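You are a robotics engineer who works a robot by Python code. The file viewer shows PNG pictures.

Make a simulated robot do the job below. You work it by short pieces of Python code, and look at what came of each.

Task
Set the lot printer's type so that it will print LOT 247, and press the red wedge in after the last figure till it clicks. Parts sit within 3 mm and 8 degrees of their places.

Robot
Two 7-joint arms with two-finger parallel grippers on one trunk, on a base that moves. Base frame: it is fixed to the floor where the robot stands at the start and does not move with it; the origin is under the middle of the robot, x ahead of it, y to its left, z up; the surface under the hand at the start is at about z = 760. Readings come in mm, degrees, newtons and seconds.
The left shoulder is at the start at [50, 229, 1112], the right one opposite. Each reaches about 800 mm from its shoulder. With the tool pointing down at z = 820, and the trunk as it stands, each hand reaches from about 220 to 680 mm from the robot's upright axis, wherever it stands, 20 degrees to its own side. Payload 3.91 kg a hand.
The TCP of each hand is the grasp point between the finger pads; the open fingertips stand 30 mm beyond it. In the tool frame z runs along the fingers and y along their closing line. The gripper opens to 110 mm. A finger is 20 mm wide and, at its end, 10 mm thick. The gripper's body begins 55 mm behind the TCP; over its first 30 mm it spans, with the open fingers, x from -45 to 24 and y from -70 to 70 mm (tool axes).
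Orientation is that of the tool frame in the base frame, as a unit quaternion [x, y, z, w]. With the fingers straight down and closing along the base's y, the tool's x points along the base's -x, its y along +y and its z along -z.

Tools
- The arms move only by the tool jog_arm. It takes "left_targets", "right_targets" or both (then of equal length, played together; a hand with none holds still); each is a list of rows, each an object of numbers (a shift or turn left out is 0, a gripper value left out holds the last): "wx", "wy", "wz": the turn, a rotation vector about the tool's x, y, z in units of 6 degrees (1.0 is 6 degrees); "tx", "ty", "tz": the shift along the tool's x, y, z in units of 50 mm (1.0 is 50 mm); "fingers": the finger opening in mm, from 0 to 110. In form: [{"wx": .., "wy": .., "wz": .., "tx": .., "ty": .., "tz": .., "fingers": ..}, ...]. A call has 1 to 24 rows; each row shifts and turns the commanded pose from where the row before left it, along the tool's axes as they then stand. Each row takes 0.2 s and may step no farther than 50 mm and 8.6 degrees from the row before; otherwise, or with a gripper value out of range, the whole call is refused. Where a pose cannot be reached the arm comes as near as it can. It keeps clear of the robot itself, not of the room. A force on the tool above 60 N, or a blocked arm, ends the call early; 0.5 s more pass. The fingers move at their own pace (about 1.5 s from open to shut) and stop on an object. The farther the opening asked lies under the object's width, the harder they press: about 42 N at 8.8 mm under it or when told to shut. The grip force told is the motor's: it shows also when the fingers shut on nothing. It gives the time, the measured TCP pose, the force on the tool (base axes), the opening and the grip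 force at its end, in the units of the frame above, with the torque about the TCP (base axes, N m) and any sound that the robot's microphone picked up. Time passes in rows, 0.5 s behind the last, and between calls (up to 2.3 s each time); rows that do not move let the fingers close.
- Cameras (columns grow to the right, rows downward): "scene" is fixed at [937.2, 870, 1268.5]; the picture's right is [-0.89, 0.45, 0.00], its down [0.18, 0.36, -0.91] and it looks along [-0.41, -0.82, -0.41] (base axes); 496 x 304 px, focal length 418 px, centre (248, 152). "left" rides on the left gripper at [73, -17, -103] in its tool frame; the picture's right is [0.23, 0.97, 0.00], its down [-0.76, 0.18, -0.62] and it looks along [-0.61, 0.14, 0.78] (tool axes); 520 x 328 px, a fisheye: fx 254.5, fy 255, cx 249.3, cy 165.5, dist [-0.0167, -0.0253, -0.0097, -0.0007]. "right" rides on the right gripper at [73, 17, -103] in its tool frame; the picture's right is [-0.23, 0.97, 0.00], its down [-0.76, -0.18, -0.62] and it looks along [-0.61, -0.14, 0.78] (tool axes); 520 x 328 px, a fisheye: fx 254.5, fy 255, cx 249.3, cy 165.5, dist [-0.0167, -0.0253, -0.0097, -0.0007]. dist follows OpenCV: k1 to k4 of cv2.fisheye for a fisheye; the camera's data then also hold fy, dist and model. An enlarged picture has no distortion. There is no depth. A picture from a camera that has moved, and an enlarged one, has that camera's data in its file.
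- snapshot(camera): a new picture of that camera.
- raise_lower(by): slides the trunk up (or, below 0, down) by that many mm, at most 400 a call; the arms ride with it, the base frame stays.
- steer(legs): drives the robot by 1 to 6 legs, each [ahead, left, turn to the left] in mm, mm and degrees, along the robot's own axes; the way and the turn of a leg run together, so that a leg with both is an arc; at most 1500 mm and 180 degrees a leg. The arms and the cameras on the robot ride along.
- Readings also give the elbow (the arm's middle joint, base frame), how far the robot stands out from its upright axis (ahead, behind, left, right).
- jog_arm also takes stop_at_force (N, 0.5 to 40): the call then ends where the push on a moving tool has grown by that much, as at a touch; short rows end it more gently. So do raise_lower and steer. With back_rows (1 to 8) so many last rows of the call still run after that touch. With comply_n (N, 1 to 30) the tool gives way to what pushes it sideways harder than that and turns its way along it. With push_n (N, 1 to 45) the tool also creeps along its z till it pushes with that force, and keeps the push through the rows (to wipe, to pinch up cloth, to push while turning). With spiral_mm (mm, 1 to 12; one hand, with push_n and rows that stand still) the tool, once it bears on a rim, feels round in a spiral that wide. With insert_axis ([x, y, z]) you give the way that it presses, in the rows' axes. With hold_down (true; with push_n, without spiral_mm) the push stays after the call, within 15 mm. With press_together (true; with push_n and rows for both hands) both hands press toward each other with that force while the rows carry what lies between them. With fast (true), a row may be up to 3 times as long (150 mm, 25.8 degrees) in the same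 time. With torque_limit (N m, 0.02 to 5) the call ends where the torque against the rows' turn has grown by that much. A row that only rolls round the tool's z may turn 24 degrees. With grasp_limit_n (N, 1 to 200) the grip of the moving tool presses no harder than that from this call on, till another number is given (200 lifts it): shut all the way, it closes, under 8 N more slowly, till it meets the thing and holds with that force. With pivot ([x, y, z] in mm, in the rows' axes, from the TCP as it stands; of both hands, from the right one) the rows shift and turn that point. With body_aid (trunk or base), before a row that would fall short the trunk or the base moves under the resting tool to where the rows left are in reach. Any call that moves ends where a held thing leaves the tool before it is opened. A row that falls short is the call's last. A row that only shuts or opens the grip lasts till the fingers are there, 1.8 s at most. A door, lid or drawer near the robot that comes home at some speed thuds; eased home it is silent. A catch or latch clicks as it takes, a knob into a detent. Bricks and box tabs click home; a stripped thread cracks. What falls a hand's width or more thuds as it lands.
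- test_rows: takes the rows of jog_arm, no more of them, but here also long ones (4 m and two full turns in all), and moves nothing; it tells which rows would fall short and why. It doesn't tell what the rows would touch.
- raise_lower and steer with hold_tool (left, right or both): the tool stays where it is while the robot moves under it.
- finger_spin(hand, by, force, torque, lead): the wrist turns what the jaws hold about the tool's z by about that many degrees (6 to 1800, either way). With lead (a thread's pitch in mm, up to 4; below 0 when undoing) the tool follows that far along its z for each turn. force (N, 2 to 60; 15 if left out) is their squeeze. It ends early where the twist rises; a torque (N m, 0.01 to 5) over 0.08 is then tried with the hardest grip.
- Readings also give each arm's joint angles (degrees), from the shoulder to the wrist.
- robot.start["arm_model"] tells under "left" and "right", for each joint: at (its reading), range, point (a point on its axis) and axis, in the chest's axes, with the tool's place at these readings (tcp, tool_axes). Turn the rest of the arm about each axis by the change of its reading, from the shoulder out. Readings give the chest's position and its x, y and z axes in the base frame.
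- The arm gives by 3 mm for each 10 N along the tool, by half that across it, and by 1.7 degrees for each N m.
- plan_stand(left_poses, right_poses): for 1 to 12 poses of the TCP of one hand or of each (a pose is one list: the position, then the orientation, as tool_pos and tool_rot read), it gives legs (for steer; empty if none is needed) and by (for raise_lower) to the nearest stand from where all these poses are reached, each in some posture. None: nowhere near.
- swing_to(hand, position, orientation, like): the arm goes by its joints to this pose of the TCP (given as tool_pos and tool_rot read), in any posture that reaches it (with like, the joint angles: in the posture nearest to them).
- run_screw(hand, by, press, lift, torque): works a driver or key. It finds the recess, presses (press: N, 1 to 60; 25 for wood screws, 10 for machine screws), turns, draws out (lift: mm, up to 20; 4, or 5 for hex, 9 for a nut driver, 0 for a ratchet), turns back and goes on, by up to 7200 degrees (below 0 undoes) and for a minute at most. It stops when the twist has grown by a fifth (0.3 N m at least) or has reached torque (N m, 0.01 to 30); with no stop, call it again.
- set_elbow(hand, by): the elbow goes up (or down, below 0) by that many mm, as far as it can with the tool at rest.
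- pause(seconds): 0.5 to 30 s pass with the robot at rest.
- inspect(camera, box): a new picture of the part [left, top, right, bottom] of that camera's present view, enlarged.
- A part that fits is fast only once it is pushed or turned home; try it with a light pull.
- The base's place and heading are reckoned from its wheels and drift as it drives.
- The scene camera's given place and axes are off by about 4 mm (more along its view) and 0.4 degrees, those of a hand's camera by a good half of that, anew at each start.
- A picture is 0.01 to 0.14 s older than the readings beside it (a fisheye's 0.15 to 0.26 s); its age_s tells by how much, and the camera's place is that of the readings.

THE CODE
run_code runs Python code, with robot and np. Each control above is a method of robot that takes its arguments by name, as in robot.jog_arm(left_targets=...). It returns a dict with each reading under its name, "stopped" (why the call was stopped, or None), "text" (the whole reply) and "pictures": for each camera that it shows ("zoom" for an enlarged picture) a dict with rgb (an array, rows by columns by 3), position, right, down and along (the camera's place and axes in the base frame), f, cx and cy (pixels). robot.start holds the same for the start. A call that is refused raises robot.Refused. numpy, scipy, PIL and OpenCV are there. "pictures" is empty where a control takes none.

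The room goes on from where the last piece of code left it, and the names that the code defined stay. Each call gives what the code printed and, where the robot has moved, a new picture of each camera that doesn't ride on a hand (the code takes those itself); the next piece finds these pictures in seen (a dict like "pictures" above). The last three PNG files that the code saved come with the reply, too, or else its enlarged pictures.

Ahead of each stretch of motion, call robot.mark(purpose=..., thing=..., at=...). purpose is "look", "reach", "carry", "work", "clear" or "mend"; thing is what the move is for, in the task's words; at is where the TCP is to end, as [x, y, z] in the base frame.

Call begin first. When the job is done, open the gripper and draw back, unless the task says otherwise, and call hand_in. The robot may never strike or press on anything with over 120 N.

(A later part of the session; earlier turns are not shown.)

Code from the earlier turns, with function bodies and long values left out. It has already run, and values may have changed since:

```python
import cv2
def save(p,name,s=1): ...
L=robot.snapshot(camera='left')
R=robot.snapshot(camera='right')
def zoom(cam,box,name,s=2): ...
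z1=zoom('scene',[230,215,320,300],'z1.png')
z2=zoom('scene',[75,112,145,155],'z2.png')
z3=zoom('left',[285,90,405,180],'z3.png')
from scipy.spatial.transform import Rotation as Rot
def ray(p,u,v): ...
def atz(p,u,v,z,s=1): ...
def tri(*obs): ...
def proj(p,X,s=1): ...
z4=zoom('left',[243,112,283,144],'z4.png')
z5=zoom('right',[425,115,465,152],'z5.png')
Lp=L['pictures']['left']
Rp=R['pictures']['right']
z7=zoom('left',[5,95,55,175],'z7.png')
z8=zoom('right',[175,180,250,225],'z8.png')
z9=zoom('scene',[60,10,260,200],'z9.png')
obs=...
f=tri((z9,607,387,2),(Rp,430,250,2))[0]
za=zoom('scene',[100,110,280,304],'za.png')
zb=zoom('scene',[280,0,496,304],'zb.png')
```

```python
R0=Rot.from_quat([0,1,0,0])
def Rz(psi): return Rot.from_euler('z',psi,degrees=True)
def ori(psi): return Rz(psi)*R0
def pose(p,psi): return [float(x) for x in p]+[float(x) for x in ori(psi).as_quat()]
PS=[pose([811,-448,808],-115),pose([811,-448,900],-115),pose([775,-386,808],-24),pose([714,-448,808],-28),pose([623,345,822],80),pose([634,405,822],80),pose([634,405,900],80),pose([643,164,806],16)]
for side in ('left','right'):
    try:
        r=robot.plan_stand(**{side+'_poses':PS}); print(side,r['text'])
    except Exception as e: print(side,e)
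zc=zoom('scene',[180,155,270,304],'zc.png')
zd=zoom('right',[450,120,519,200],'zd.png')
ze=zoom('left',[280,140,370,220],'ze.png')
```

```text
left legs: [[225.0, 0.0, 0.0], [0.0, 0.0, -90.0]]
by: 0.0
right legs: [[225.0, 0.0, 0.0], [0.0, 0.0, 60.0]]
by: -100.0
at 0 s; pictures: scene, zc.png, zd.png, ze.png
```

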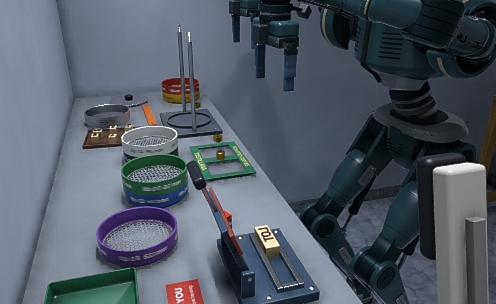

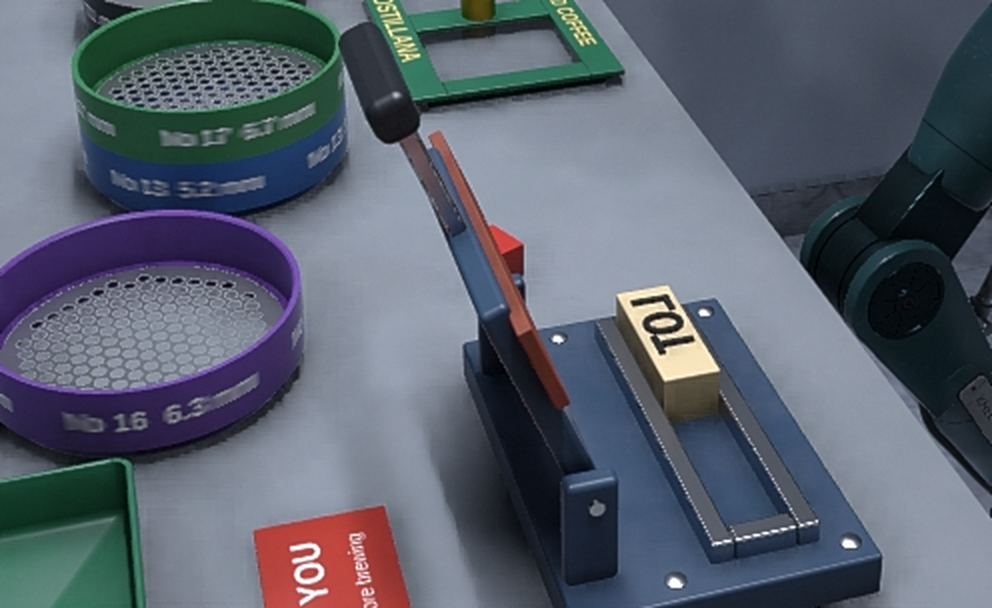

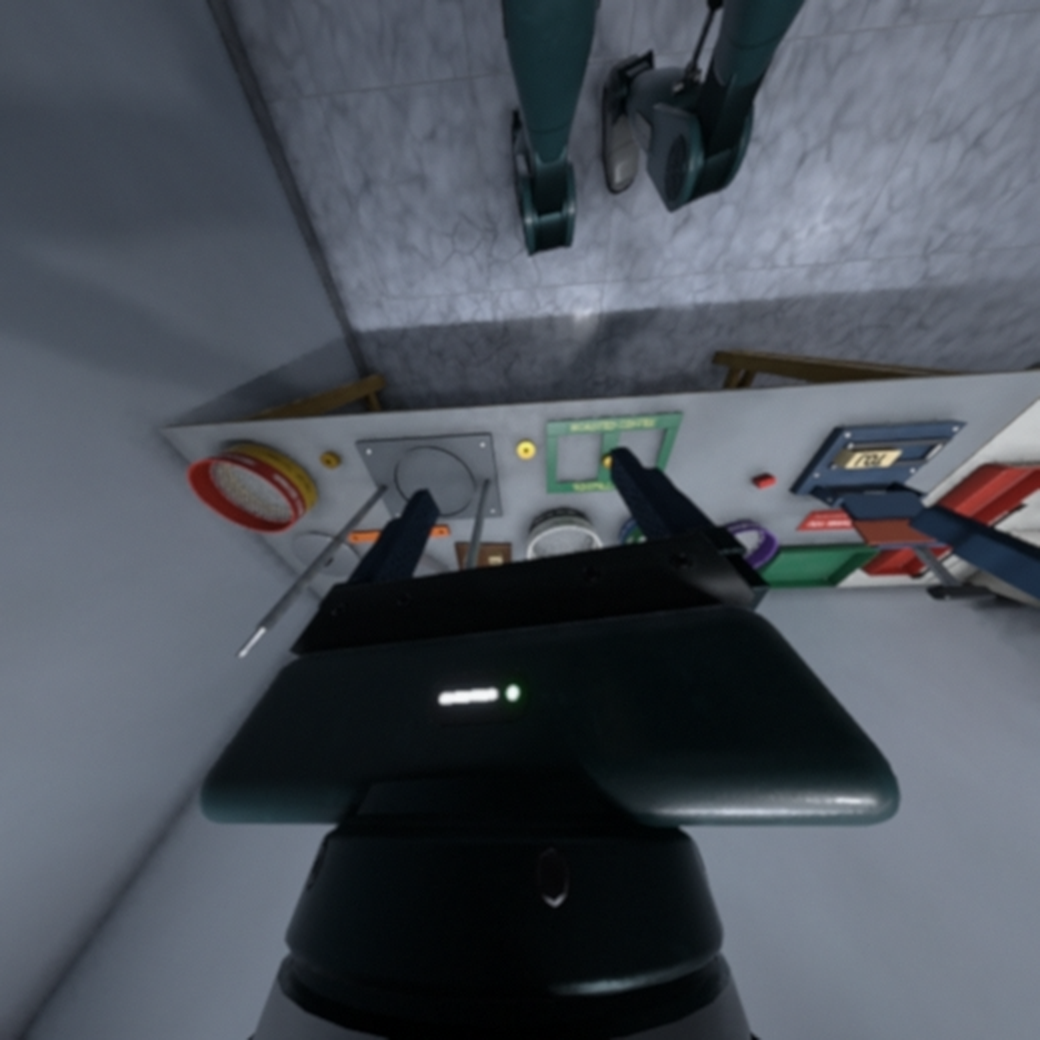

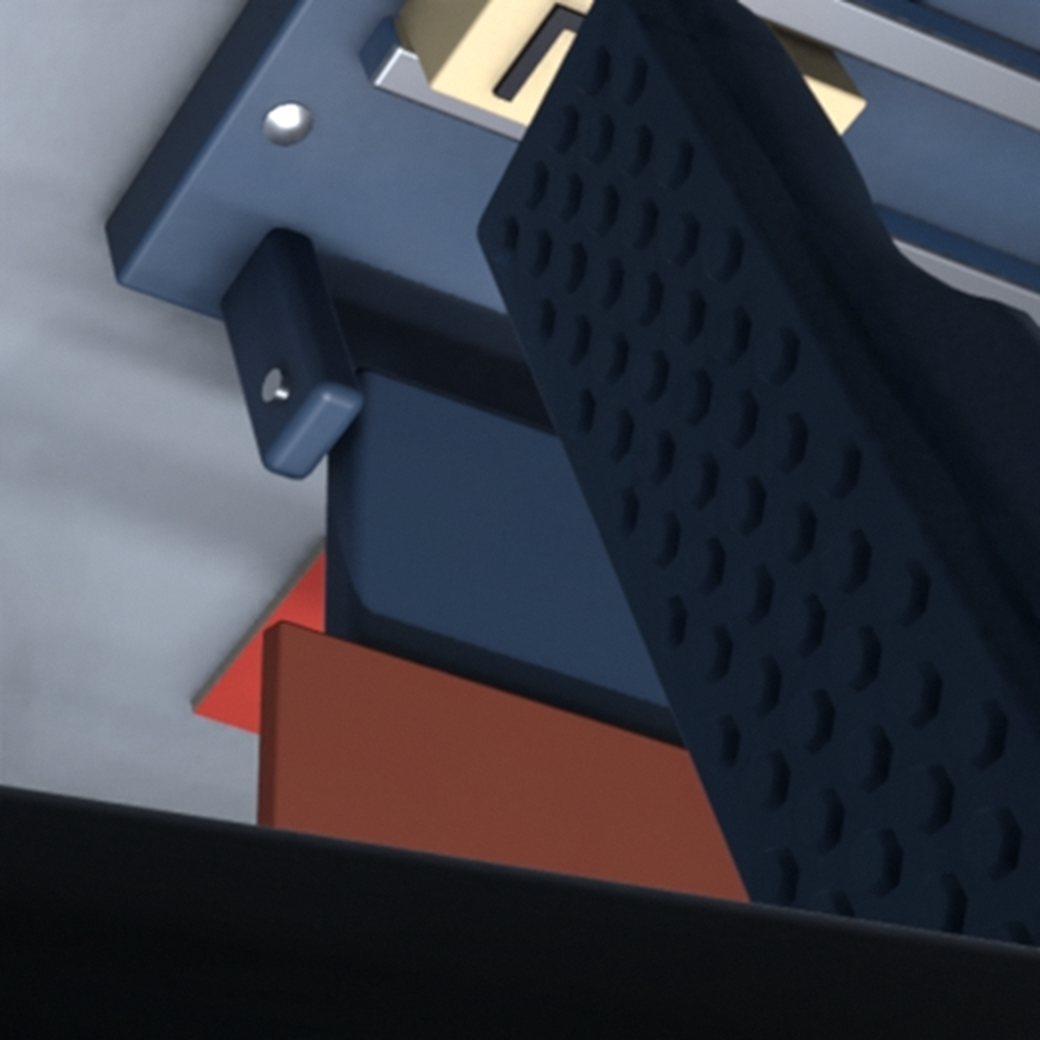

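```python
n=np.array([0.9854,-0.1702,0]); e=np.array([0.1702,0.9854,0])
def ne(p): return np.array([p@n,p@e,p[2]])
print('trestle feet',[ne(atz(zd,u,v,30,2)) for u,v in [(380,378),(716,355)]])
print('wall foot',[ne(atz(zd,u,v,0,2)) for u,v in [(228,0),(358,335)]])
print('foot tip',ne(atz(zd,618,192,10,2)),atz(zd,618,192,10,2))
print('right knee',tri((zd,548,250,2),(zb,600,440,2)),'left knee',tri((zd,700,200,2),(zb,708,530,2)))
print('pad far-right top',tri((zc,440,131,2),(zd,868,543,2)),'pad right bottom',tri((ze,281,624,2),(zd,850,520,2)))
print('handle top',tri((zc,360,32,2),(zd,985,598,2)),'handle bottom',tri((zc,398,130,2),(zd,938,593,2)))
# scene rays against plane e=const
def ate(p,u,v,ee,s):
    o,d=ray(p,u/s,v/s); return o+d*(ee-o@e)/(d@e)
print('channel centre',ne(np.array([635,412.5,789])),ne(np.array([609,264.4,803])))
for nm,u,v,ee in [('pad LB',568,403,518),('pad LT',533,329,518),('pad RT',440,131,365),('handle top',360,30,441),('handle bot',400,135,441),('endbar',762,522,517)]: print(nm,ne(ate(zc,u,v,ee,2)))
print('white sieve',[ne(atz(za,u,v,845,2)) for u,v in [(281,88),(458,75),(375,50),(365,113)]])
print('white sieve L',[ne(atz(Lp,u,v,845,2)) for u,v in [(68,245),(105,202),(165,245)]])
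print('green sieve',[ne(atz(za,u,v,845,2)) for u,v in [(280,195),(490,170),(390,138),(375,226)]])
AM=robot.start['arm_model']
def fk(q,side='left'):
    m=AM[side]; R=np.eye(3); t=np.zeros(3); pts=[];axs=[]
    for i in range(7):
        p=np.array(m['point'][i]); a=np.array(m['axis'][i]); a=a/np.linalg.norm(a)
        pts.append(R@p+t); axs.append(R@a)
        Ri=Rot.from_rotvec(a*np.radians(q[i]-m['at'][i])).as_matrix()
        t=R@(p-Ri@p)+t; R=R@Ri
    return R@np.array(m['tcp'])+t, R@np.array(m['tool_axes']).T, np.array(pts), np.array(axs)
for q4 in (2,20,40,60,82):
    q=list(AM['left']['at']); q[3]=q4; _,_,P,_=fk(q); print(q4,np.linalg.norm(P[5]-P[1]))
```

```text
trestle feet [array([ 483.7, -768.5,   30. ]), array([481.8, 590.4,  30. ])]
wall foot [array([-277.5, -818.1,    0. ]), array([ 339.6, -808.7,    0. ])]
foot tip [ 52.9 131.6  10. ] [ 74.6 120.6  10. ]
right knee (array([ 213.5, -154.9,  454.2]), [6.0, 6.0]) left knee (array([214. , 128.8, 464.7]), [3.2, 3.2])
pad far-right top (array([702. , 246.7, 904. ]), [2.6, 2.6]) pad right bottom (array([691.9, 250.4, 865.2]), [1.9, 1.9])
handle top (array([752.3, 323. , 992.2]), [6.6, 6.6]) handle bottom (array([758. , 320.9, 959.9]), [13.7, 13.7])
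channel centre [555.5 514.6 789. ] [555.1 364.2 803. ]
pad LB [633.4 518.  866.8]
pad LT [646.5 518.  902.8]
pad RT [647.8 365.  904.1]
handle top [691.5 441.  994.2]
handle bot [678.5 441.  947.3]
endbar [551.6 517.  788.4]
white sieve [array([800.8, -77. , 845. ]), array([651.2, -63.5, 845. ]), array([ 715.5, -148.3,  845. ]), array([736.1,  -0.8, 845. ])]
white sieve L [array([ 707.6, -170.3,  845. ]), array([ 643.8, -109.7,  845. ]), array([666.8, -35.8, 845. ])]
green sieve [array([806.3, 133.3, 845. ]), array([655.6, 135.7, 845. ]), array([721.3,  55.6, 845. ]), array([745.2, 200.7, 845. ])]
2 610.5839738591304
20 607.6529682150904
40 586.868232498664
60 548.2574637586823
82 486.613679295786
at 0 s; pictures: none, as the robot has not moved
```

```python
print('wall line',[ne(atz(z7,u,v,760,2)) for u,v in [(0,697),(500,820),(1000,938)]],[ne(atz(z9,u,v,760,2)) for u,v in [(222,285),(145,600)]])
for k,p in dict(b2=[811,-448,791],b4=[775.5,-386,791],b7=[714,-448,791],b5=[823.6,-414,791],b9=[757,-463,791],b3=[730,-393,791],rod1=[523,-349,1090],rod2=[490,-545,1090],wedge=[643,164,787]).items(): print(k,ne(np.array(p,float)))
zf=zoom('scene',[215,0,335,100],'zf.png')
zg=zoom('left',[450,120,519,200],'zg.png')
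zh=zoom('scene',[0,40,200,180],'zh.png')
```

```text
wall line [array([ 987.4, -526.6,  760. ]), array([ 988.7, -383.2,  760. ]), array([ 986.9, -216.5,  760. ])] [array([ 983.2, -800.4,  760. ]), array([978.2,  46.1, 760. ])]
b2 [ 875.4 -303.4  791. ]
b4 [ 829.9 -248.4  791. ]
b7 [ 779.8 -319.9  791. ]
b5 [ 882.  -267.8  791. ]
b9 [ 824.8 -327.4  791. ]
b3 [ 786.2 -263.   791. ]
rod1 [ 574.8 -254.9 1090. ]
rod2 [ 575.6 -453.6 1090. ]
wedge [605.7 271.  787. ]
at 0 s; pictures: zf.png, zg.png, zh.png
```

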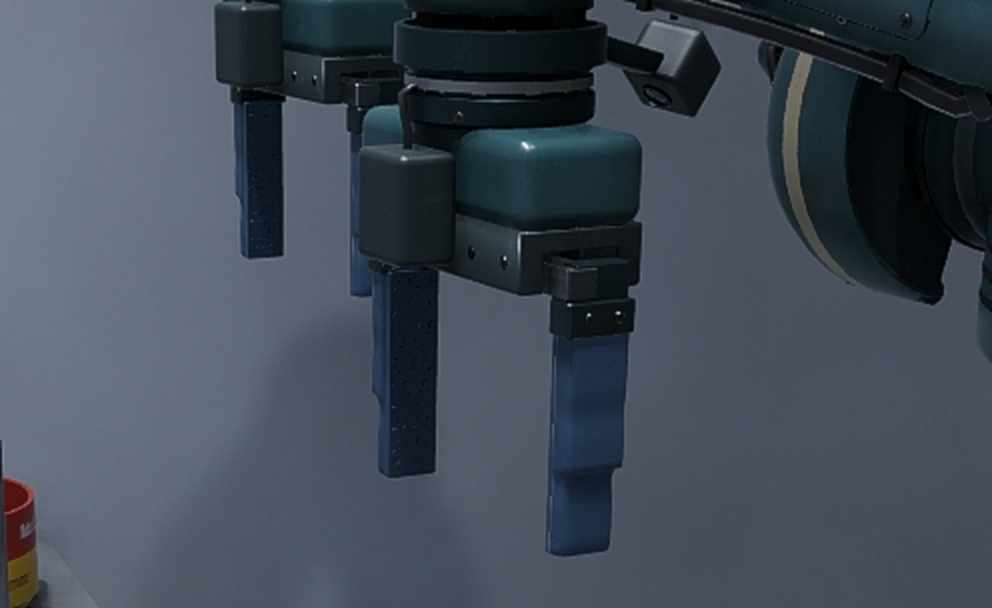

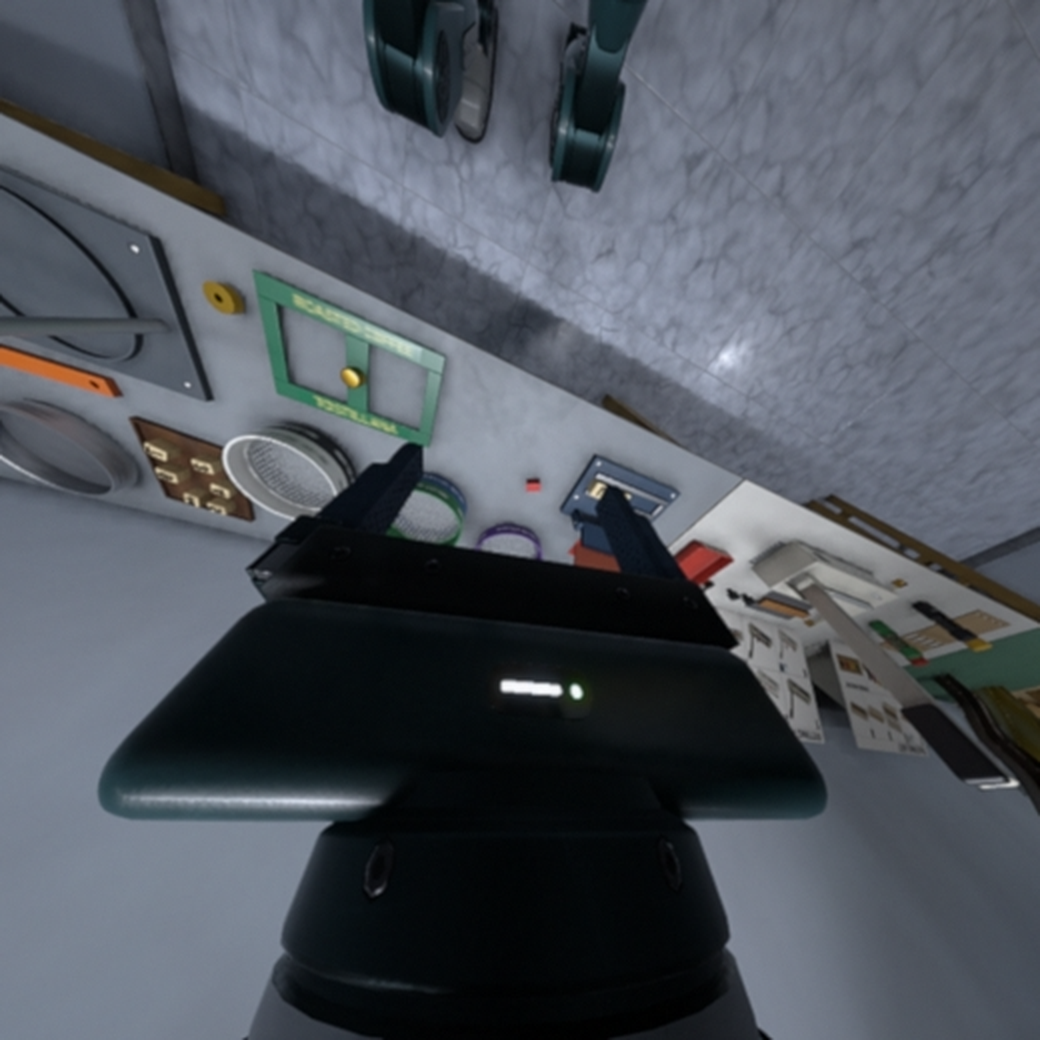

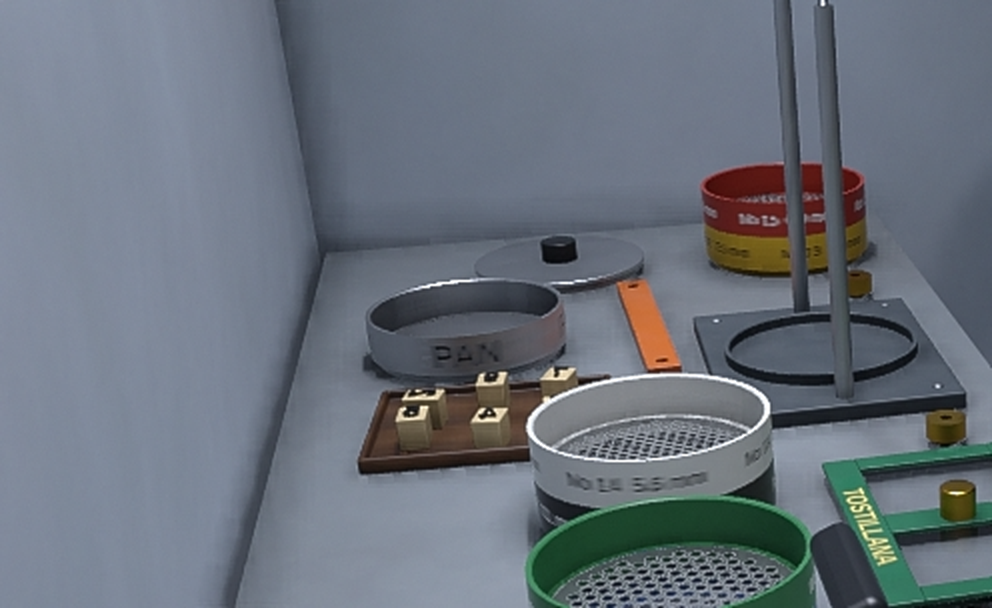

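```python
def W(nn,ee,z): return n*nn+e*ee+np.array([0,0,z])
RNG=np.array(AM['left']['range'])
def ik(q,p,Rm,it=30):
    q=np.array(q,float)
    for _ in range(it):
        t,R,P,A=fk(q)
        err=np.r_[(p-t)/300,Rot.from_matrix(Rm@R.T).as_rotvec()]
        if np.linalg.norm(err)<1e-4: break
        J=np.vstack([np.cross(A,t-P).T/300,A.T])
        dq=J.T@np.linalg.solve(J@J.T+1e-4*np.eye(6),err)
        q=np.clip(q+np.degrees(dq),RNG[:,0],RNG[:,1])
    return q,np.linalg.norm(err)
def segd(a,b,rod):
    ts=np.linspace(0,1,30)[:,None];P=a+(b-a)*ts
    d=np.hypot(np.linalg.norm(P[:,:2]-rod[:2],axis=1),np.maximum(0,P[:,2]-rod[2]));return d.min()
rod1=np.array([523,-349,1090.]);rod2=np.array([490,-545,1090.])
def sim(ax,hd,zc_,way,q0=None,verbose=True):
    q=np.array(AM['left']['at']) if q0 is None else np.array(q0)
    C=np.array([ax[0],ax[1],zc_]);Rh=Rz(hd).as_matrix()
    t,R,_,_=fk(q);p=C+Rh@t;psi=hd if q0 is None else way[0][2]
    for nm,pt,ps in way:
        md=1e9;me=0
        for s in np.linspace(0,1,25)[1:]:
            pp=p+(pt-p)*s;pss=psi+(ps-psi)*s
            q,er=ik(q,Rh.T@(pp-C),Rh.T@ori(pss).as_matrix());me=max(me,er)
            _,_,P,_=fk(q);P=C+P@Rh.T
            d=min(segd(P[1],P[3],rod1),segd(P[3],P[5],rod1));md=min(md,d)
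        p,psi=pt,ps
        if verbose: print('  ',nm,q,'err %.3f rod %.0f/%.0f'%(me,md,d),'elbow',ne(P[3]))
    return q
way=[('mid',W(720,-60,1000),0),('b2 up',W(875,-303,880),65),('b2',W(875,-303,808),65),('b2 up',W(860,-290,920),65),('mid',W(620,150,920),170),('pr up',W(553,450,900),260),('pr',W(553,505,822),260),('mid',W(620,150,920),200),('b7',W(780,-320,808),152),('wedge',W(606,271,806),196)]
for hd,an,ae in [(-30,235,-235),(-40,225,-200),(-50,215,-165),(-65,205,-110)]:
    ax=W(an,ae,0);print(hd,ax,'shoulder',ne(ax+Rz(hd).apply([50,229,0])),'right hand',ne(ax+Rz(hd).apply([388,-252,0])))
    sim(ax,hd,1113,way)
```

```text
-30 [ 191.6 -271.6    0. ] shoulder [361.  -37.3   0. ] right hand [ 512.1 -605.5    0. ]
   mid [  99.5   71.7  -86.3  113.5  -82.1  100.3 -107.3] err 0.000 rod 202/263 elbow [ 568.1  193.3 1133.3]
   b2 up [ 86.6  14.6 -92.5  44.2 -89.9  85.3 -55.3] err 0.000 rod 180/180 elbow [ 667.   -87.3 1094.2]
   b2 [ 79.9  11.6 -93.8  37.9 -91.5  78.6 -58.2] err 0.000 rod 168/168 elbow [ 659.8 -101.7 1057.7]
   b2 up [ 90.4  20.4 -91.6  55.1 -88.8  89.  -50.3] err 0.000 rod 170/201 elbow [ 671.1  -56.2 1114.6]
   mid [ 92.  116.7 -91.9 124.4 -90.8  90.4  27.7] err 0.000 rod 213/306 elbow [ 345.6  272.9 1108.2]
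   pr up [ 93.3 122.8 -94.6  69.4 -91.   87.6  56.6] err 0.000 rod 306/306 elbow [ 312.9  269.4 1102.6]
   pr [ 106.7  112.  -117.5   41.8  -85.2   77.4   40.8] err 0.000 rod 306/306 elbow [ 375.6  270.7 1075.5]
   mid [ 93.4 116.8 -92.8 124.4 -91.1  91.   57.7] err 0.000 rod 306/306 elbow [ 345.5  272.8 1104.9]
   b7 [ 82.1  21.3 -99.   71.5 -93.4  76.5  53.2] err 0.000 rod 165/165 elbow [ 668.3  -50.  1069.2]
   wedge [  81.2  118.5 -107.8  103.   -91.6   64.2   30.2] err 0.000 rod 171/306 elbow [ 335.4  271.9 1127.1]
-40 [ 187.7 -235.4    0. ] shoulder [383.4 -27.2   0. ] right hand [ 433.6 -613.     0. ]
   mid [ 100.4   81.8  -86.1  118.4  -81.8  101.8 -102.4] err 0.000 rod 184/263 elbow [ 590.7  203.8 1125.9]
   b2 up [ 86.8  26.6 -92.8  52.2 -89.7  85.  -49.3] err 0.000 rod 202/202 elbow [ 691.1  -66.6 1096.1]
   b2 [ 80.   24.  -94.   47.  -91.2  77.9 -51.5] err 0.000 rod 193/193 elbow [ 685.4  -78.4 1061.2]
   b2 up [ 90.7  31.6 -92.   61.7 -88.7  88.8 -45. ] err 0.000 rod 194/219 elbow [ 693.8  -39.5 1115.5]
   mid [ 92.1 130.2 -91.6 129.7 -91.   90.8  29.5] err 0.000 rod 228/298 elbow [ 349.6  281.5 1105.8]
   pr up [ 93.7 137.8 -93.2  75.4 -92.4  88.6  57.8] err 0.000 rod 298/298 elbow [ 309.3  274.1 1098. ]
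   pr [ 104.3  128.8 -106.4   51.1  -93.8   80.4   43.8] err 0.000 rod 298/298 elbow [ 361.8  278.6 1063.1]
   mid [ 93.8 130.2 -92.3 129.7 -91.5  92.   59.5] err 0.000 rod 298/298 elbow [ 349.6  281.3 1100.1]
   b7 [  83.7   30.5 -101.5   75.7  -91.7   74.5   58. ] err 0.000 rod 173/176 elbow [ 691.7  -44.1 1078.8]
   wedge [  81.5  132.  -110.6  108.2  -93.    62.6   31.9] err 0.000 rod 179/298 elbow [ 339.4  279.5 1134.7]
-50 [ 183.8 -199.2    0. ] shoulder [401.  -22.4   0. ] right hand [ 348.7 -607.9    0. ]
   mid [101.5  92.  -85.6 122.1 -81.7 103.6 -98.9] err 0.000 rod 164/263 elbow [ 608.1  209.2 1116.3]
   b2 up [ 87.1  38.1 -93.4  58.2 -89.2  84.4 -44.9] err 0.000 rod 214/214 elbow [ 709.7  -53.5 1098.9]
   b2 [ 80.1  35.6 -94.6  53.5 -90.4  76.9 -46.7] err 0.000 rod 207/207 elbow [ 705.2  -64.4 1066. ]
   b2 up [ 91.1  42.7 -92.7  66.8 -88.5  88.6 -41. ] err 0.000 rod 208/230 elbow [ 711.5  -28.6 1116.8]
   mid [ 92.4 143.2 -91.2 133.3 -91.3  91.5  30.1] err 0.000 rod 235/291 elbow [ 351.   284.  1102.6]
   pr up [  47.7  140.5 -117.7   78.8  -35.1   52.5   39.4] err 0.184 rod 291/291 elbow [ 403.5  251.6 1259.4]
   pr [  68.2  129.4 -133.7   55.7  -35.2   55.4   32. ] err 0.000 rod 291/291 elbow [ 426.1  282.2 1169. ]
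   mid [ 28.5 147.  -79.1 133.3 -62.1  39.   46.9] err 0.039 rod 291/291 elbow [ 432.2  193.9 1333.8]
   b7 [-66.  147.   35.2  80.5 -59.8  50.   55.3] err 0.258 rod 173/195 elbow [ 694.6  -62.1 1206.4]
   wedge [  32.7  130.5 -107.2  111.5  -55.2   23.3   17.2] err 0.138 rod 177/291 elbow [ 480.5  235.5 1266.9]
-65 [ 183.3 -143.3    0. ] shoulder [421.6 -20.4   0. ] right hand [ 219.5 -572.4    0. ]
   mid [103.5 107.4 -84.2 126.4 -82.  107.4 -94.9] err 0.000 rod 138/263 elbow [ 628.2  211.  1097.7]
   b2 up [ 88.4  55.  -96.   65.  -87.7  83.  -40.1] err 0.000 rod 224/224 elbow [ 731.4  -41.3 1105.5]
   b2 [ 80.7  52.4 -97.3  60.7 -87.8  74.5 -41.6] err 0.000 rod 217/217 elbow [ 728.5  -52.8 1077.4]
   b2 up [ 92.8  59.3 -95.   72.8 -87.8  87.9 -36.6] err 0.000 rod 218/237 elbow [ 732.1  -18.1 1119.9]
   mid [ 87.  147.  -91.1 139.  -89.6  86.5  30.2] err 0.380 rod 235/281 elbow [ 432.   289.8 1125.7]
   pr up [  36.1  137.7 -147.    81.3   11.6   46.4    7.8] err 0.449 rod 281/281 elbow [ 517.1  221.8 1282.5]
   pr [  68.7  142.7 -147.    58.9  -24.4   51.5   25.9] err 0.007 rod 281/281 elbow [ 451.8  280.4 1184.4]
   mid [ -5.9 147.  -96.3 137.5  24.4  20.8 -33.8] err 0.226 rod 281/281 elbow [ 587.2   66.4 1361.1]
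   b7 [-63.6 147.   16.2  83.7 -46.5  41.7  52.1] err 0.228 rod 166/166 elbow [ 695.7 -127.1 1212.8]
   wedge [ -14.1  119.6 -109.7  114.4 -105.4  -32.2   87.9] err 0.000 rod 169/281 elbow [ 665.8  117.  1247.1]
at 0 s; pictures: none, as the robot has not moved
```

```python
def arc(cur,goal):
    th=np.radians(goal[2]-cur[2]); d=Rz(-cur[2]).apply([goal[0]-cur[0],goal[1]-cur[1],0])[:2]
    V=np.array([[np.sin(th),-(1-np.cos(th))],[1-np.cos(th),np.sin(th)]])/th
    return np.r_[np.linalg.solve(V,d),np.degrees(th)]
def along(cur,leg,s):
    th=np.radians(leg[2]*s)+1e-9
    V=np.array([[np.sin(th),-(1-np.cos(th))],[1-np.cos(th),np.sin(th)]])/th
    d=V@(leg[:2]*s); d=Rz(cur[2]).apply([d[0],d[1],0]); return np.array([cur[0]+d[0],cur[1]+d[1],cur[2]+leg[2]*s])
cur=np.array(robot.start['robot x, y, heading']); g=W(218,-195,0); goal=np.array([g[0],g[1],-39.])
leg=arc(cur,goal);print(goal,leg)
for s in np.linspace(0,1,11):
    c=along(cur,leg,s);out=[]
    for rel in ([497,105+60,0],[497,105-60,0],[388,-252+60,0],[388,-252-60,0]):
        p=Rz(c[2]).apply(rel)+[c[0],c[1],0]; out.append(min(np.linalg.norm((p-r)[:2]) for r in (rod1,rod2)))
    el=Rz(c[2]).apply([150,-504,0])+[c[0],c[1],0]
    print('%.1f'%s,ne(np.r_[c[:2],0]),np.array(out),'r elbow',ne(el))
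print(Rz(-39).apply([497,105,1063])+g)
```

```text
[ 181.6 -229.3  -39. ] [ 250.3 -160.8  -39.2]
0.0 [2.3 1.4 0. ] [517.3 397.4 206.8 137.2] r elbow [ 237.5 -468.9    0. ]
0.1 [ 29.3 -11.    0. ] [465.7 345.8 168.1 129.1] r elbow [ 231.9 -496.3    0. ]
0.2 [ 55.4 -25.2   0. ] [414.3 294.4 135.  137.6] r elbow [ 224.3 -523.2    0. ]
0.3 [ 80.5 -41.2   0. ] [363.4 243.4 112.8 146.7] r elbow [ 215.  -549.6    0. ]
0.4 [104.4 -58.9   0. ] [313.6 193.7 108.5 124.7] r elbow [ 203.8 -575.3    0. ]
0.5 [127.1 -78.2   0. ] [265.9 146.9 124.1 118. ] r elbow [ 191.  -600.1    0. ]
0.6 [148.4 -98.9   0. ] [221.8 107.3 122.4 129. ] r elbow [ 176.4 -624.     0. ]
0.7 [ 168.2 -121.1    0. ] [184.2  85.7 100.4 154. ] r elbow [ 160.3 -646.9    0. ]
0.8 [ 186.5 -144.6    0. ] [158.2  95.4  98.3 187.3] r elbow [ 142.6 -668.6    0. ]
0.9 [ 203.1 -169.2    0. ] [149.9 129.5 117.3 225.2] r elbow [ 123.5 -689.     0. ]
1.0 [ 218. -195.    0.] [162.2 112.8 149.4 265.5] r elbow [ 103.  -708.1    0. ]
[ 633.9 -460.4 1063. ]
at 0 s; pictures: none, as the robot has not moved
```

```python
robot.mark(purpose='reach',thing='type figure 2',at=[811,-448,810])
r=robot.steer(legs=[[float(x) for x in leg*0.8]]); print(r['text']); print(along(cur,leg,0.8))
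zi=zoom('right',[450,120,519,200],'zi.png')
zj=zoom('left',[450,120,519,200],'zj.png')
```

```text
time_s: 2.2
left_tool_pos: [635.0, -341.1, 1064.0]
left_tool_rot: [0.271, 0.963, 0.0, 0.0]
left_contact_force: [-0.5, 0.5, -0.5]
left_torque: [0.0, 0.04, -0.01]
left_gripper_width: 110.2
left_grip_force: 0.1
left_joint angles: [103.7, 25.5, -84.2, 82.4, -79.2, 103.0, -121.3]
left_elbow: [614.5, -49.8, 1181.6]
right_tool_pos: [354.3, -590.5, 1082.7]
right_tool_rot: [0.271, 0.963, -0.001, 0.0]
right_contact_force: [0.1, 0.1, 0.1]
right_torque: [0.01, -0.02, 0.0]
right_gripper_width: 110.1
right_grip_force: 0.2
right_joint angles: [-21.3, 137.6, 32.9, 111.8, -48.0, 77.2, -140.3]
right_elbow: [62.2, -617.5, 1330.6]
trunk travel left (down, up): [-332.0, 171.0]
robot x, y, heading: [157.3, -173.8, -31.4]
stands out: [545.0, 295.0, 409.0, 504.0]
chest position: [154.2, -173.1, 1112.4]
chest axes: [[0.8541, -0.5202, -0.0002], [0.5202, 0.8541, 0.0002], [0.0001, -0.0003, 1.0]]
[ 159.2 -174.2  -31.2]
at 2 s; pictures: scene, zi.png, zj.png
```

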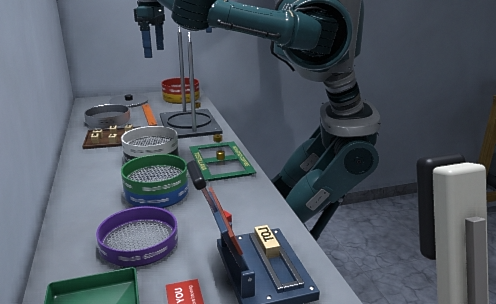

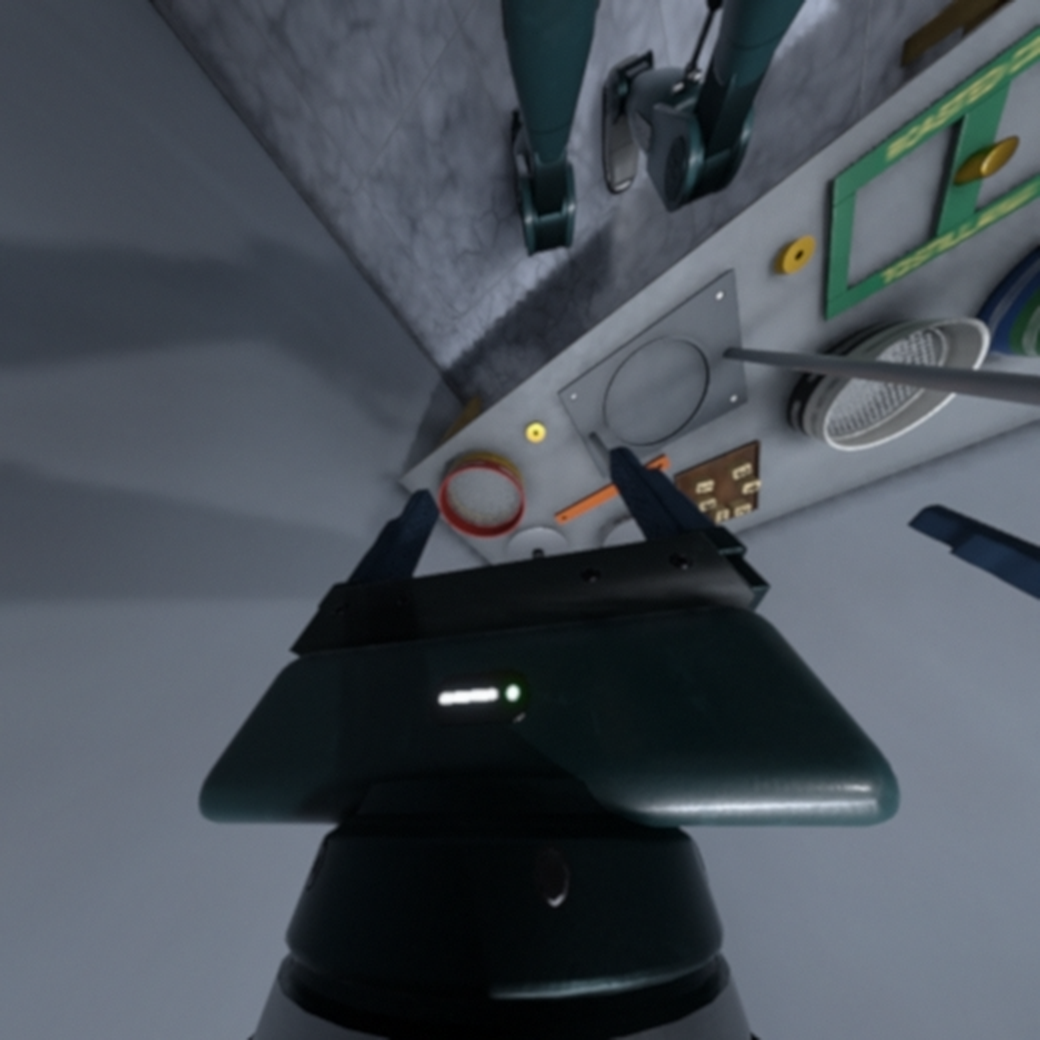

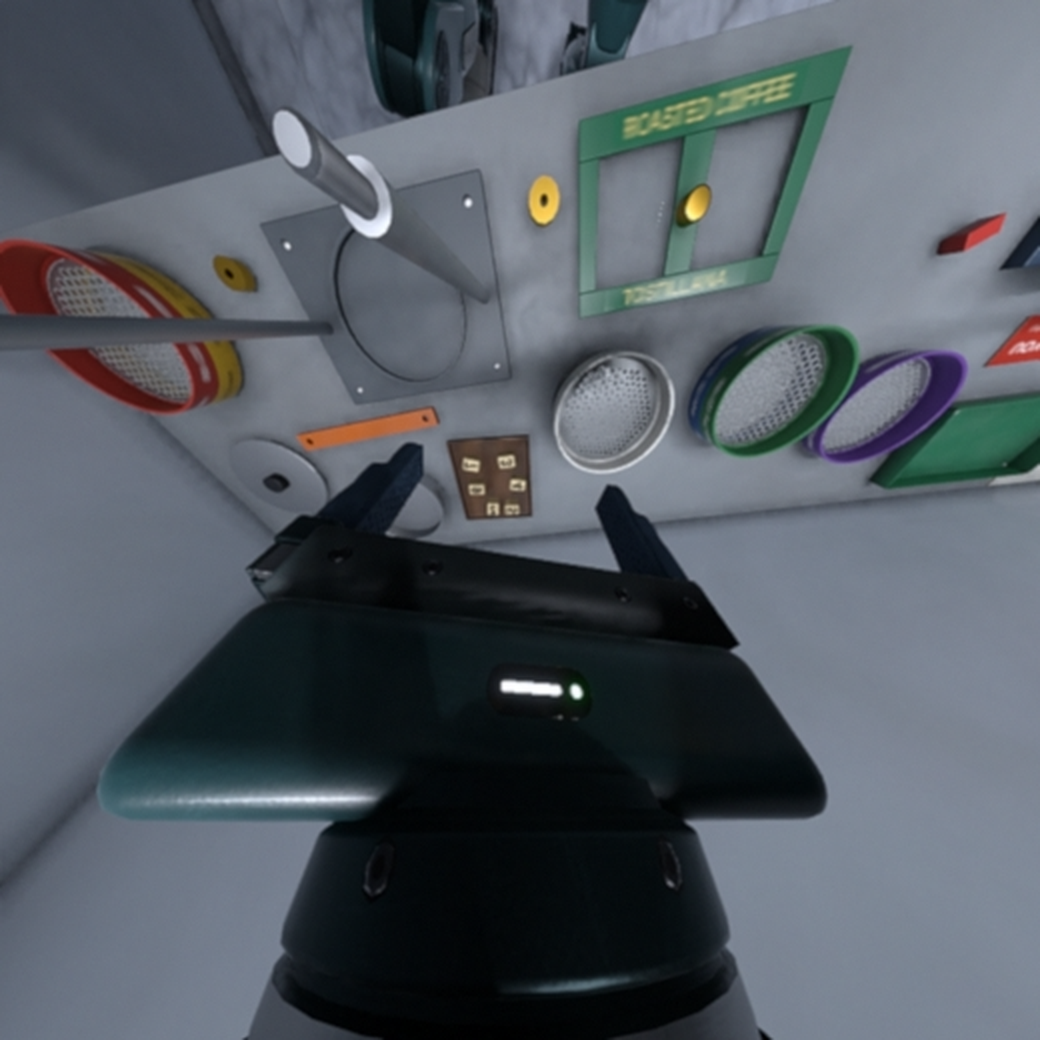

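```python
ST=r
def zat(cam,X,half,name,s=2):
    p=robot.snapshot(camera=cam)['pictures'][cam]
    u,v=proj(p,X); H,Wd=p['rgb'].shape[:2]
    hx=half*(1.63 if cam=='scene' else 1)
    z=zoom(cam,[float(max(0,u-hx)),float(max(0,v-half)),float(min(Wd,u+hx)),float(min(H,v+half))],name,s)
    z['tp']=np.array(ST['left_tool_pos']);z['tq']=np.array(ST['left_tool_rot'])
    return z
t0=zat('left',[770,-425,790],35,'t0.png')
cur=np.array(r['robot x, y, heading'])
ST=r=robot.steer(legs=[[float(x) for x in arc(cur,goal)]]); print(r['text'])
t1=zat('left',[770,-425,790],35,'t1.png')
t2=zat('right',[770,-425,790],30,'t2.png')
```

```text
time_s: 3.7
left_tool_pos: [631.5, -458.3, 1064.7]
left_tool_rot: [0.335, 0.942, 0.0, 0.001]
left_contact_force: [-0.5, 0.2, 0.1]
left_torque: [0.0, -0.03, 0.01]
left_gripper_width: 110.2
left_grip_force: 0.1
left_joint angles: [103.7, 25.5, -84.2, 82.4, -79.1, 103.0, -121.3]
left_elbow: [648.8, -165.3, 1183.3]
right_tool_pos: [321.4, -667.2, 1083.7]
right_tool_rot: [0.334, 0.943, 0.0, 0.0]
right_contact_force: [0.1, 0.8, -0.4]
right_torque: [-0.03, -0.03, 0.0]
right_gripper_width: 110.1
right_grip_force: 0.1
right_joint angles: [-21.3, 137.6, 32.9, 111.8, -48.0, 77.2, -140.3]
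right_elbow: [26.0, -655.9, 1329.0]
trunk travel left (down, up): [-332.0, 171.0]
robot x, y, heading: [175.8, -227.1, -38.9]
stands out: [544.0, 295.0, 410.0, 504.0]
chest position: [178.1, -227.4, 1111.5]
chest axes: [[0.7772, -0.6293, 0.0002], [0.6293, 0.7772, -0.0003], [0.0, 0.0003, 1.0]]
at 4 s; pictures: scene, t0.png, t1.png, t2.png
```

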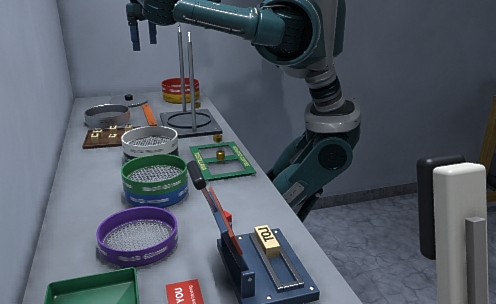

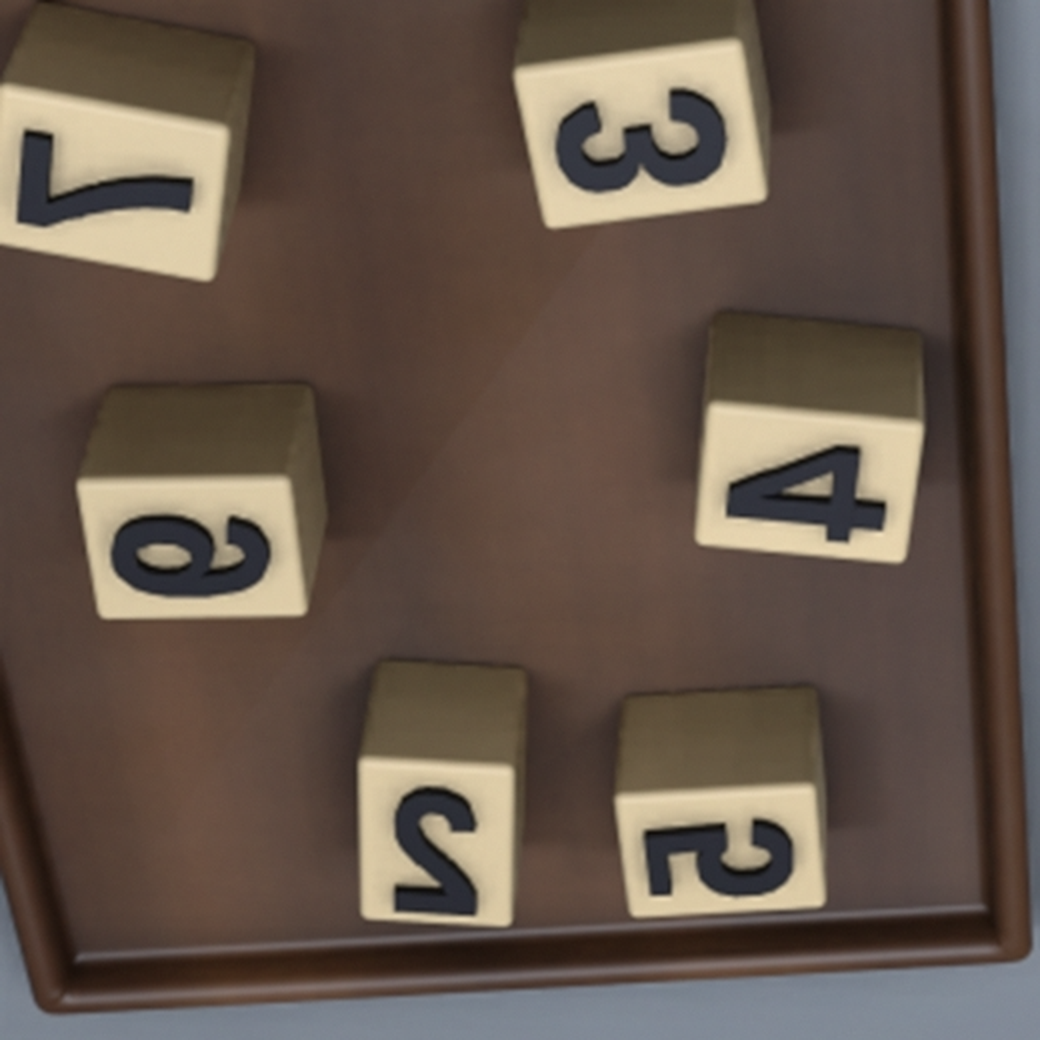

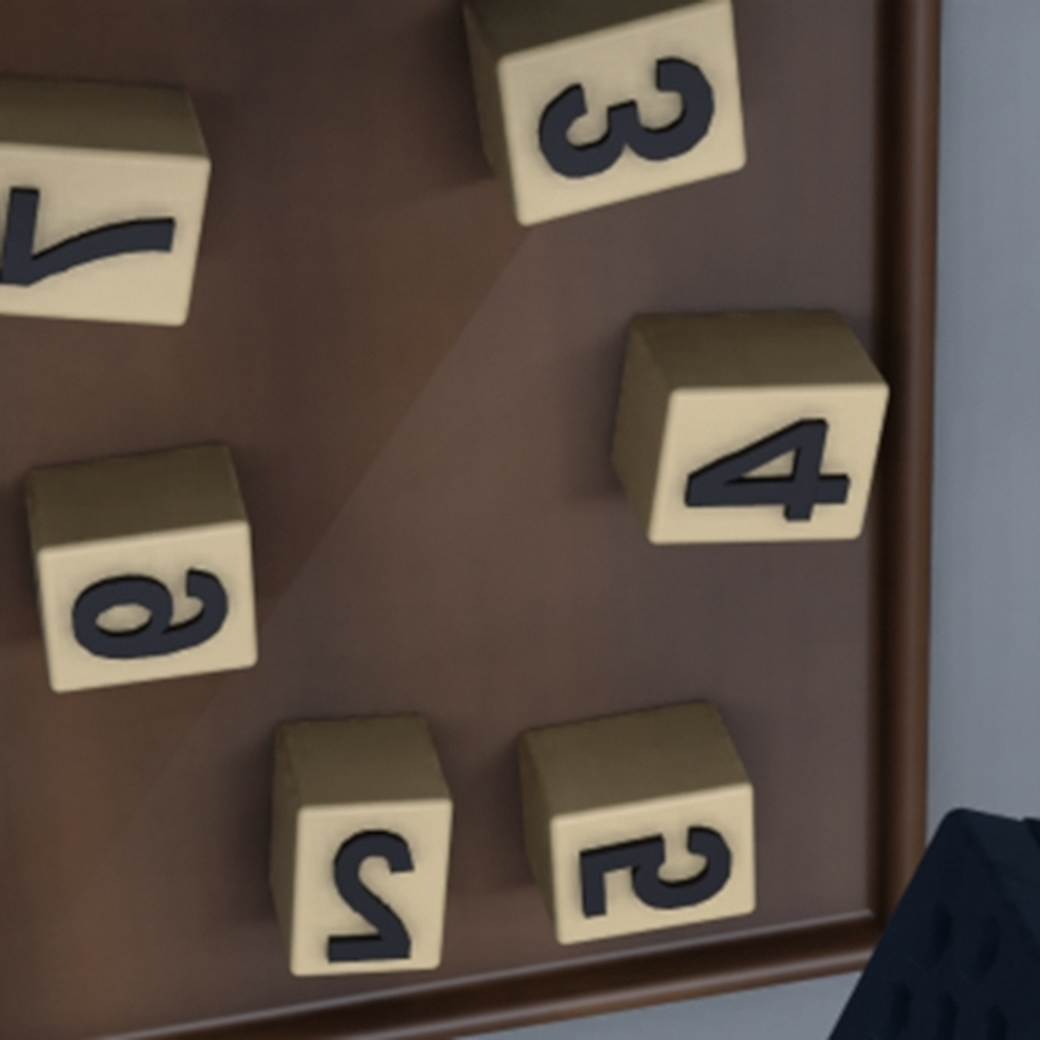

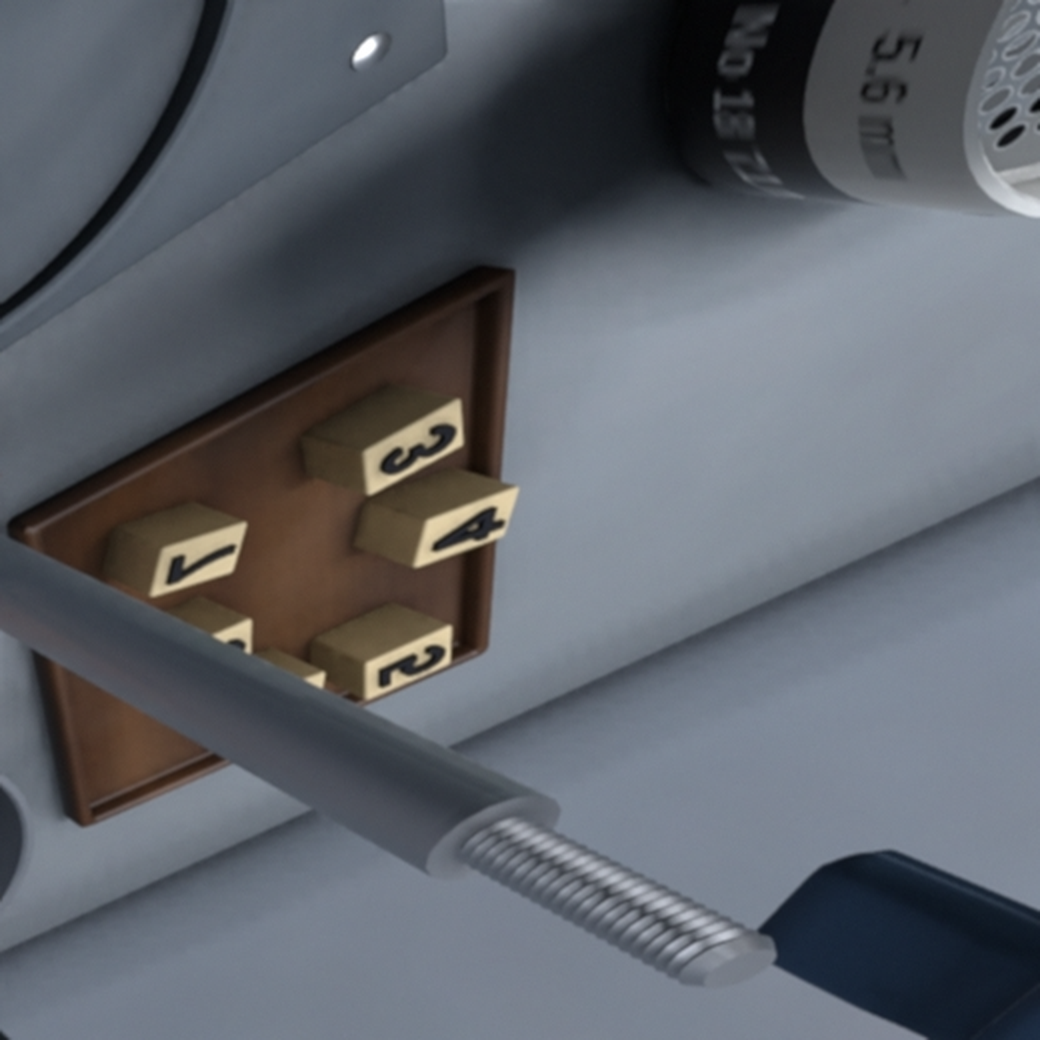

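```python
from scipy.ndimage import map_coordinates, gaussian_filter
from scipy.interpolate import CubicSpline, PchipInterpolator
from scipy.optimize import least_squares
def edge(p,a,b,w=5,N=25,trim=0.15):
    # sub-pixel edge between pixel points a,b (native px); returns line (point, dir)
    im=gaussian_filter(p['rgb'].astype(float),(0.8,0.8,0))
    a=np.array(a,float);b=np.array(b,float);d=(b-a)/np.linalg.norm(b-a);nn=np.array([-d[1],d[0]])
    ts=np.arange(-w,w+.01,0.25);P=[]
    for s in np.linspace(trim,1-trim,N):
        c=a+(b-a)*s;q=c+ts[:,None]*nn
        v=np.stack([map_coordinates(im[...,k],[q[:,1],q[:,0]],order=3,mode='nearest') for k in range(3)],1)
        g=np.linalg.norm(np.gradient(v,axis=0),axis=1);i=g.argmax()
        m=(np.abs(ts-ts[i])<=1.5);wt=np.maximum(g[m]-0.6*g[i],0)
        P.append(c+nn*(ts[m]@wt/wt.sum()))
    P=np.array(P)
    for _ in range(3):
        c=P.mean(0);dd=np.linalg.svd(P-c)[2][0];rr=np.abs((P-c)@np.array([-dd[1],dd[0]]));P=P[rr<=max(0.3,2*np.median(rr))]
    return c,dd
def isect(l1,l2):
    t=np.linalg.solve(np.c_[l1[1],-l2[1]],l2[0]-l1[0]);return l1[0]+l1[1]*t[0]
def quad(p,pts,s=2,w=4):
    pts=np.array(pts,float)/s;ls=[edge(p,pts[i],pts[(i+1)%4],w) for i in range(4)]
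    return np.array([isect(ls[i-1],ls[i]) for i in range(4)])
def rect(P):
    P=np.array(P);c=P.mean(0);a=(P[1]-P[0]+P[2]-P[3])/2;b=(P[3]-P[0]+P[2]-P[1])/2
    return 'c %s  a %.1f@%.1f  b %.1f@%.1f'%(c,np.linalg.norm(a),np.degrees(np.arctan2(a[1],a[0])),np.linalg.norm(b),np.degrees(np.arctan2(b[1],b[0])))
Q={}
Q['t0','2']=quad(t0,[(359,757),(514,764),(512,927),(361,918)]);Q['t1','2']=quad(t1,[(300,806),(452,798),(440,968),(291,976)])
Q['t0','4']=quad(t0,[(708,401),(924,422),(906,563),(695,543)]);Q['t1','4']=quad(t1,[(671,389),(889,383),(860,539),(648,543)])
for k in '24':
    for nm,p in (('t0',t0),('t1',t1)): print(k,nm,rect([atz(p,*c,790) for c in Q[nm,k]]))
    print(rect([tri((t0,*a,1),(t1,*b,1))[0] for a,b in zip(Q['t0',k],Q['t1',k])]))
def yaw(q):
    y=Rot.from_quat(q).apply([0,1,0]);return np.degrees(np.arctan2(y[1],y[0]))-90
def mkrows(poses,p0=None,Rc=None):
    p=np.array(ST['left_tool_pos'],float) if p0 is None else p0; Rc=Rot.from_quat(ST['left_tool_rot']) if Rc is None else Rc
    rows=[]
    for pt,Rt,f in poses:
        t=Rc.inv().apply(pt-p)/50;w=np.degrees((Rc.inv()*Rt).as_rotvec())/6
        row=dict(tx=t[0],ty=t[1],tz=t[2],wx=w[0],wy=w[1],wz=w[2]);row={k:float(v) for k,v in row.items()}
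        if f is not None: row['fingers']=float(f)
        rows.append(row);p,Rc=pt,Rt
    return rows
def path(way,f=None,vmax=46,wmax=8.2,ease=True):
    # way: [(pos,yaw),...] incl. the start
    P=np.array([np.r_[w[0],w[1]] for w in way],float)
    d=np.maximum(np.linalg.norm(np.diff(P[:,:3],axis=0),axis=1)/vmax,np.abs(np.diff(P[:,3]))/wmax)
    u=np.r_[0,np.cumsum(d)];sp=PchipInterpolator(u,P);uu=np.linspace(0,u[-1],600);D=sp(uu)
    c=np.r_[0,np.cumsum(np.maximum(np.linalg.norm(np.diff(D[:,:3],axis=0),axis=1)/vmax,np.abs(np.diff(D[:,3]))/wmax))]
    N=max(1,int(np.ceil(c[-1])))
    while True:
        st=np.ones(N)
        if ease and N>=3: st[0]=0.55;st[-1]=0.5
        if st.sum()>=c[-1]: break
        N+=1
    S=sp(np.interp(np.cumsum(st)/st.sum()*c[-1],c,uu))
    return [(s[:3],ori(s[3]),f) for s in S]
def here(near):
    y=yaw(ST['left_tool_rot']);y+=360*round((near-y)/360);return (np.array(ST['left_tool_pos'],float),y)
rows=mkrows(path([here(-39),([745,-440,985],20),([811,-448,862],65)],f=48));print(len(rows))
print(robot.test_rows(left_targets=rows)['text'])
```

```text
2 t0 c [ 808.3 -453.2  790. ]  a 19.6@67.4  b 25.2@-22.1
2 t1 c [ 808.8 -453.4  790. ]  a 19.7@67.9  b 25.7@-22.4
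c [ 808.9 -453.4  789.4]  a 19.6@68.6  b 26.2@-22.2
4 t0 c [ 773.1 -391.2  790. ]  a 25.6@65.7  b 19.7@-24.3
4 t1 c [ 773.4 -391.   790. ]  a 25.7@65.7  b 19.7@-24.6
c [ 772.9 -391.1  790.7]  a 25.6@65.8  b 19.8@-24.3
14
every row is in reach
at 4 s; pictures: scene
```

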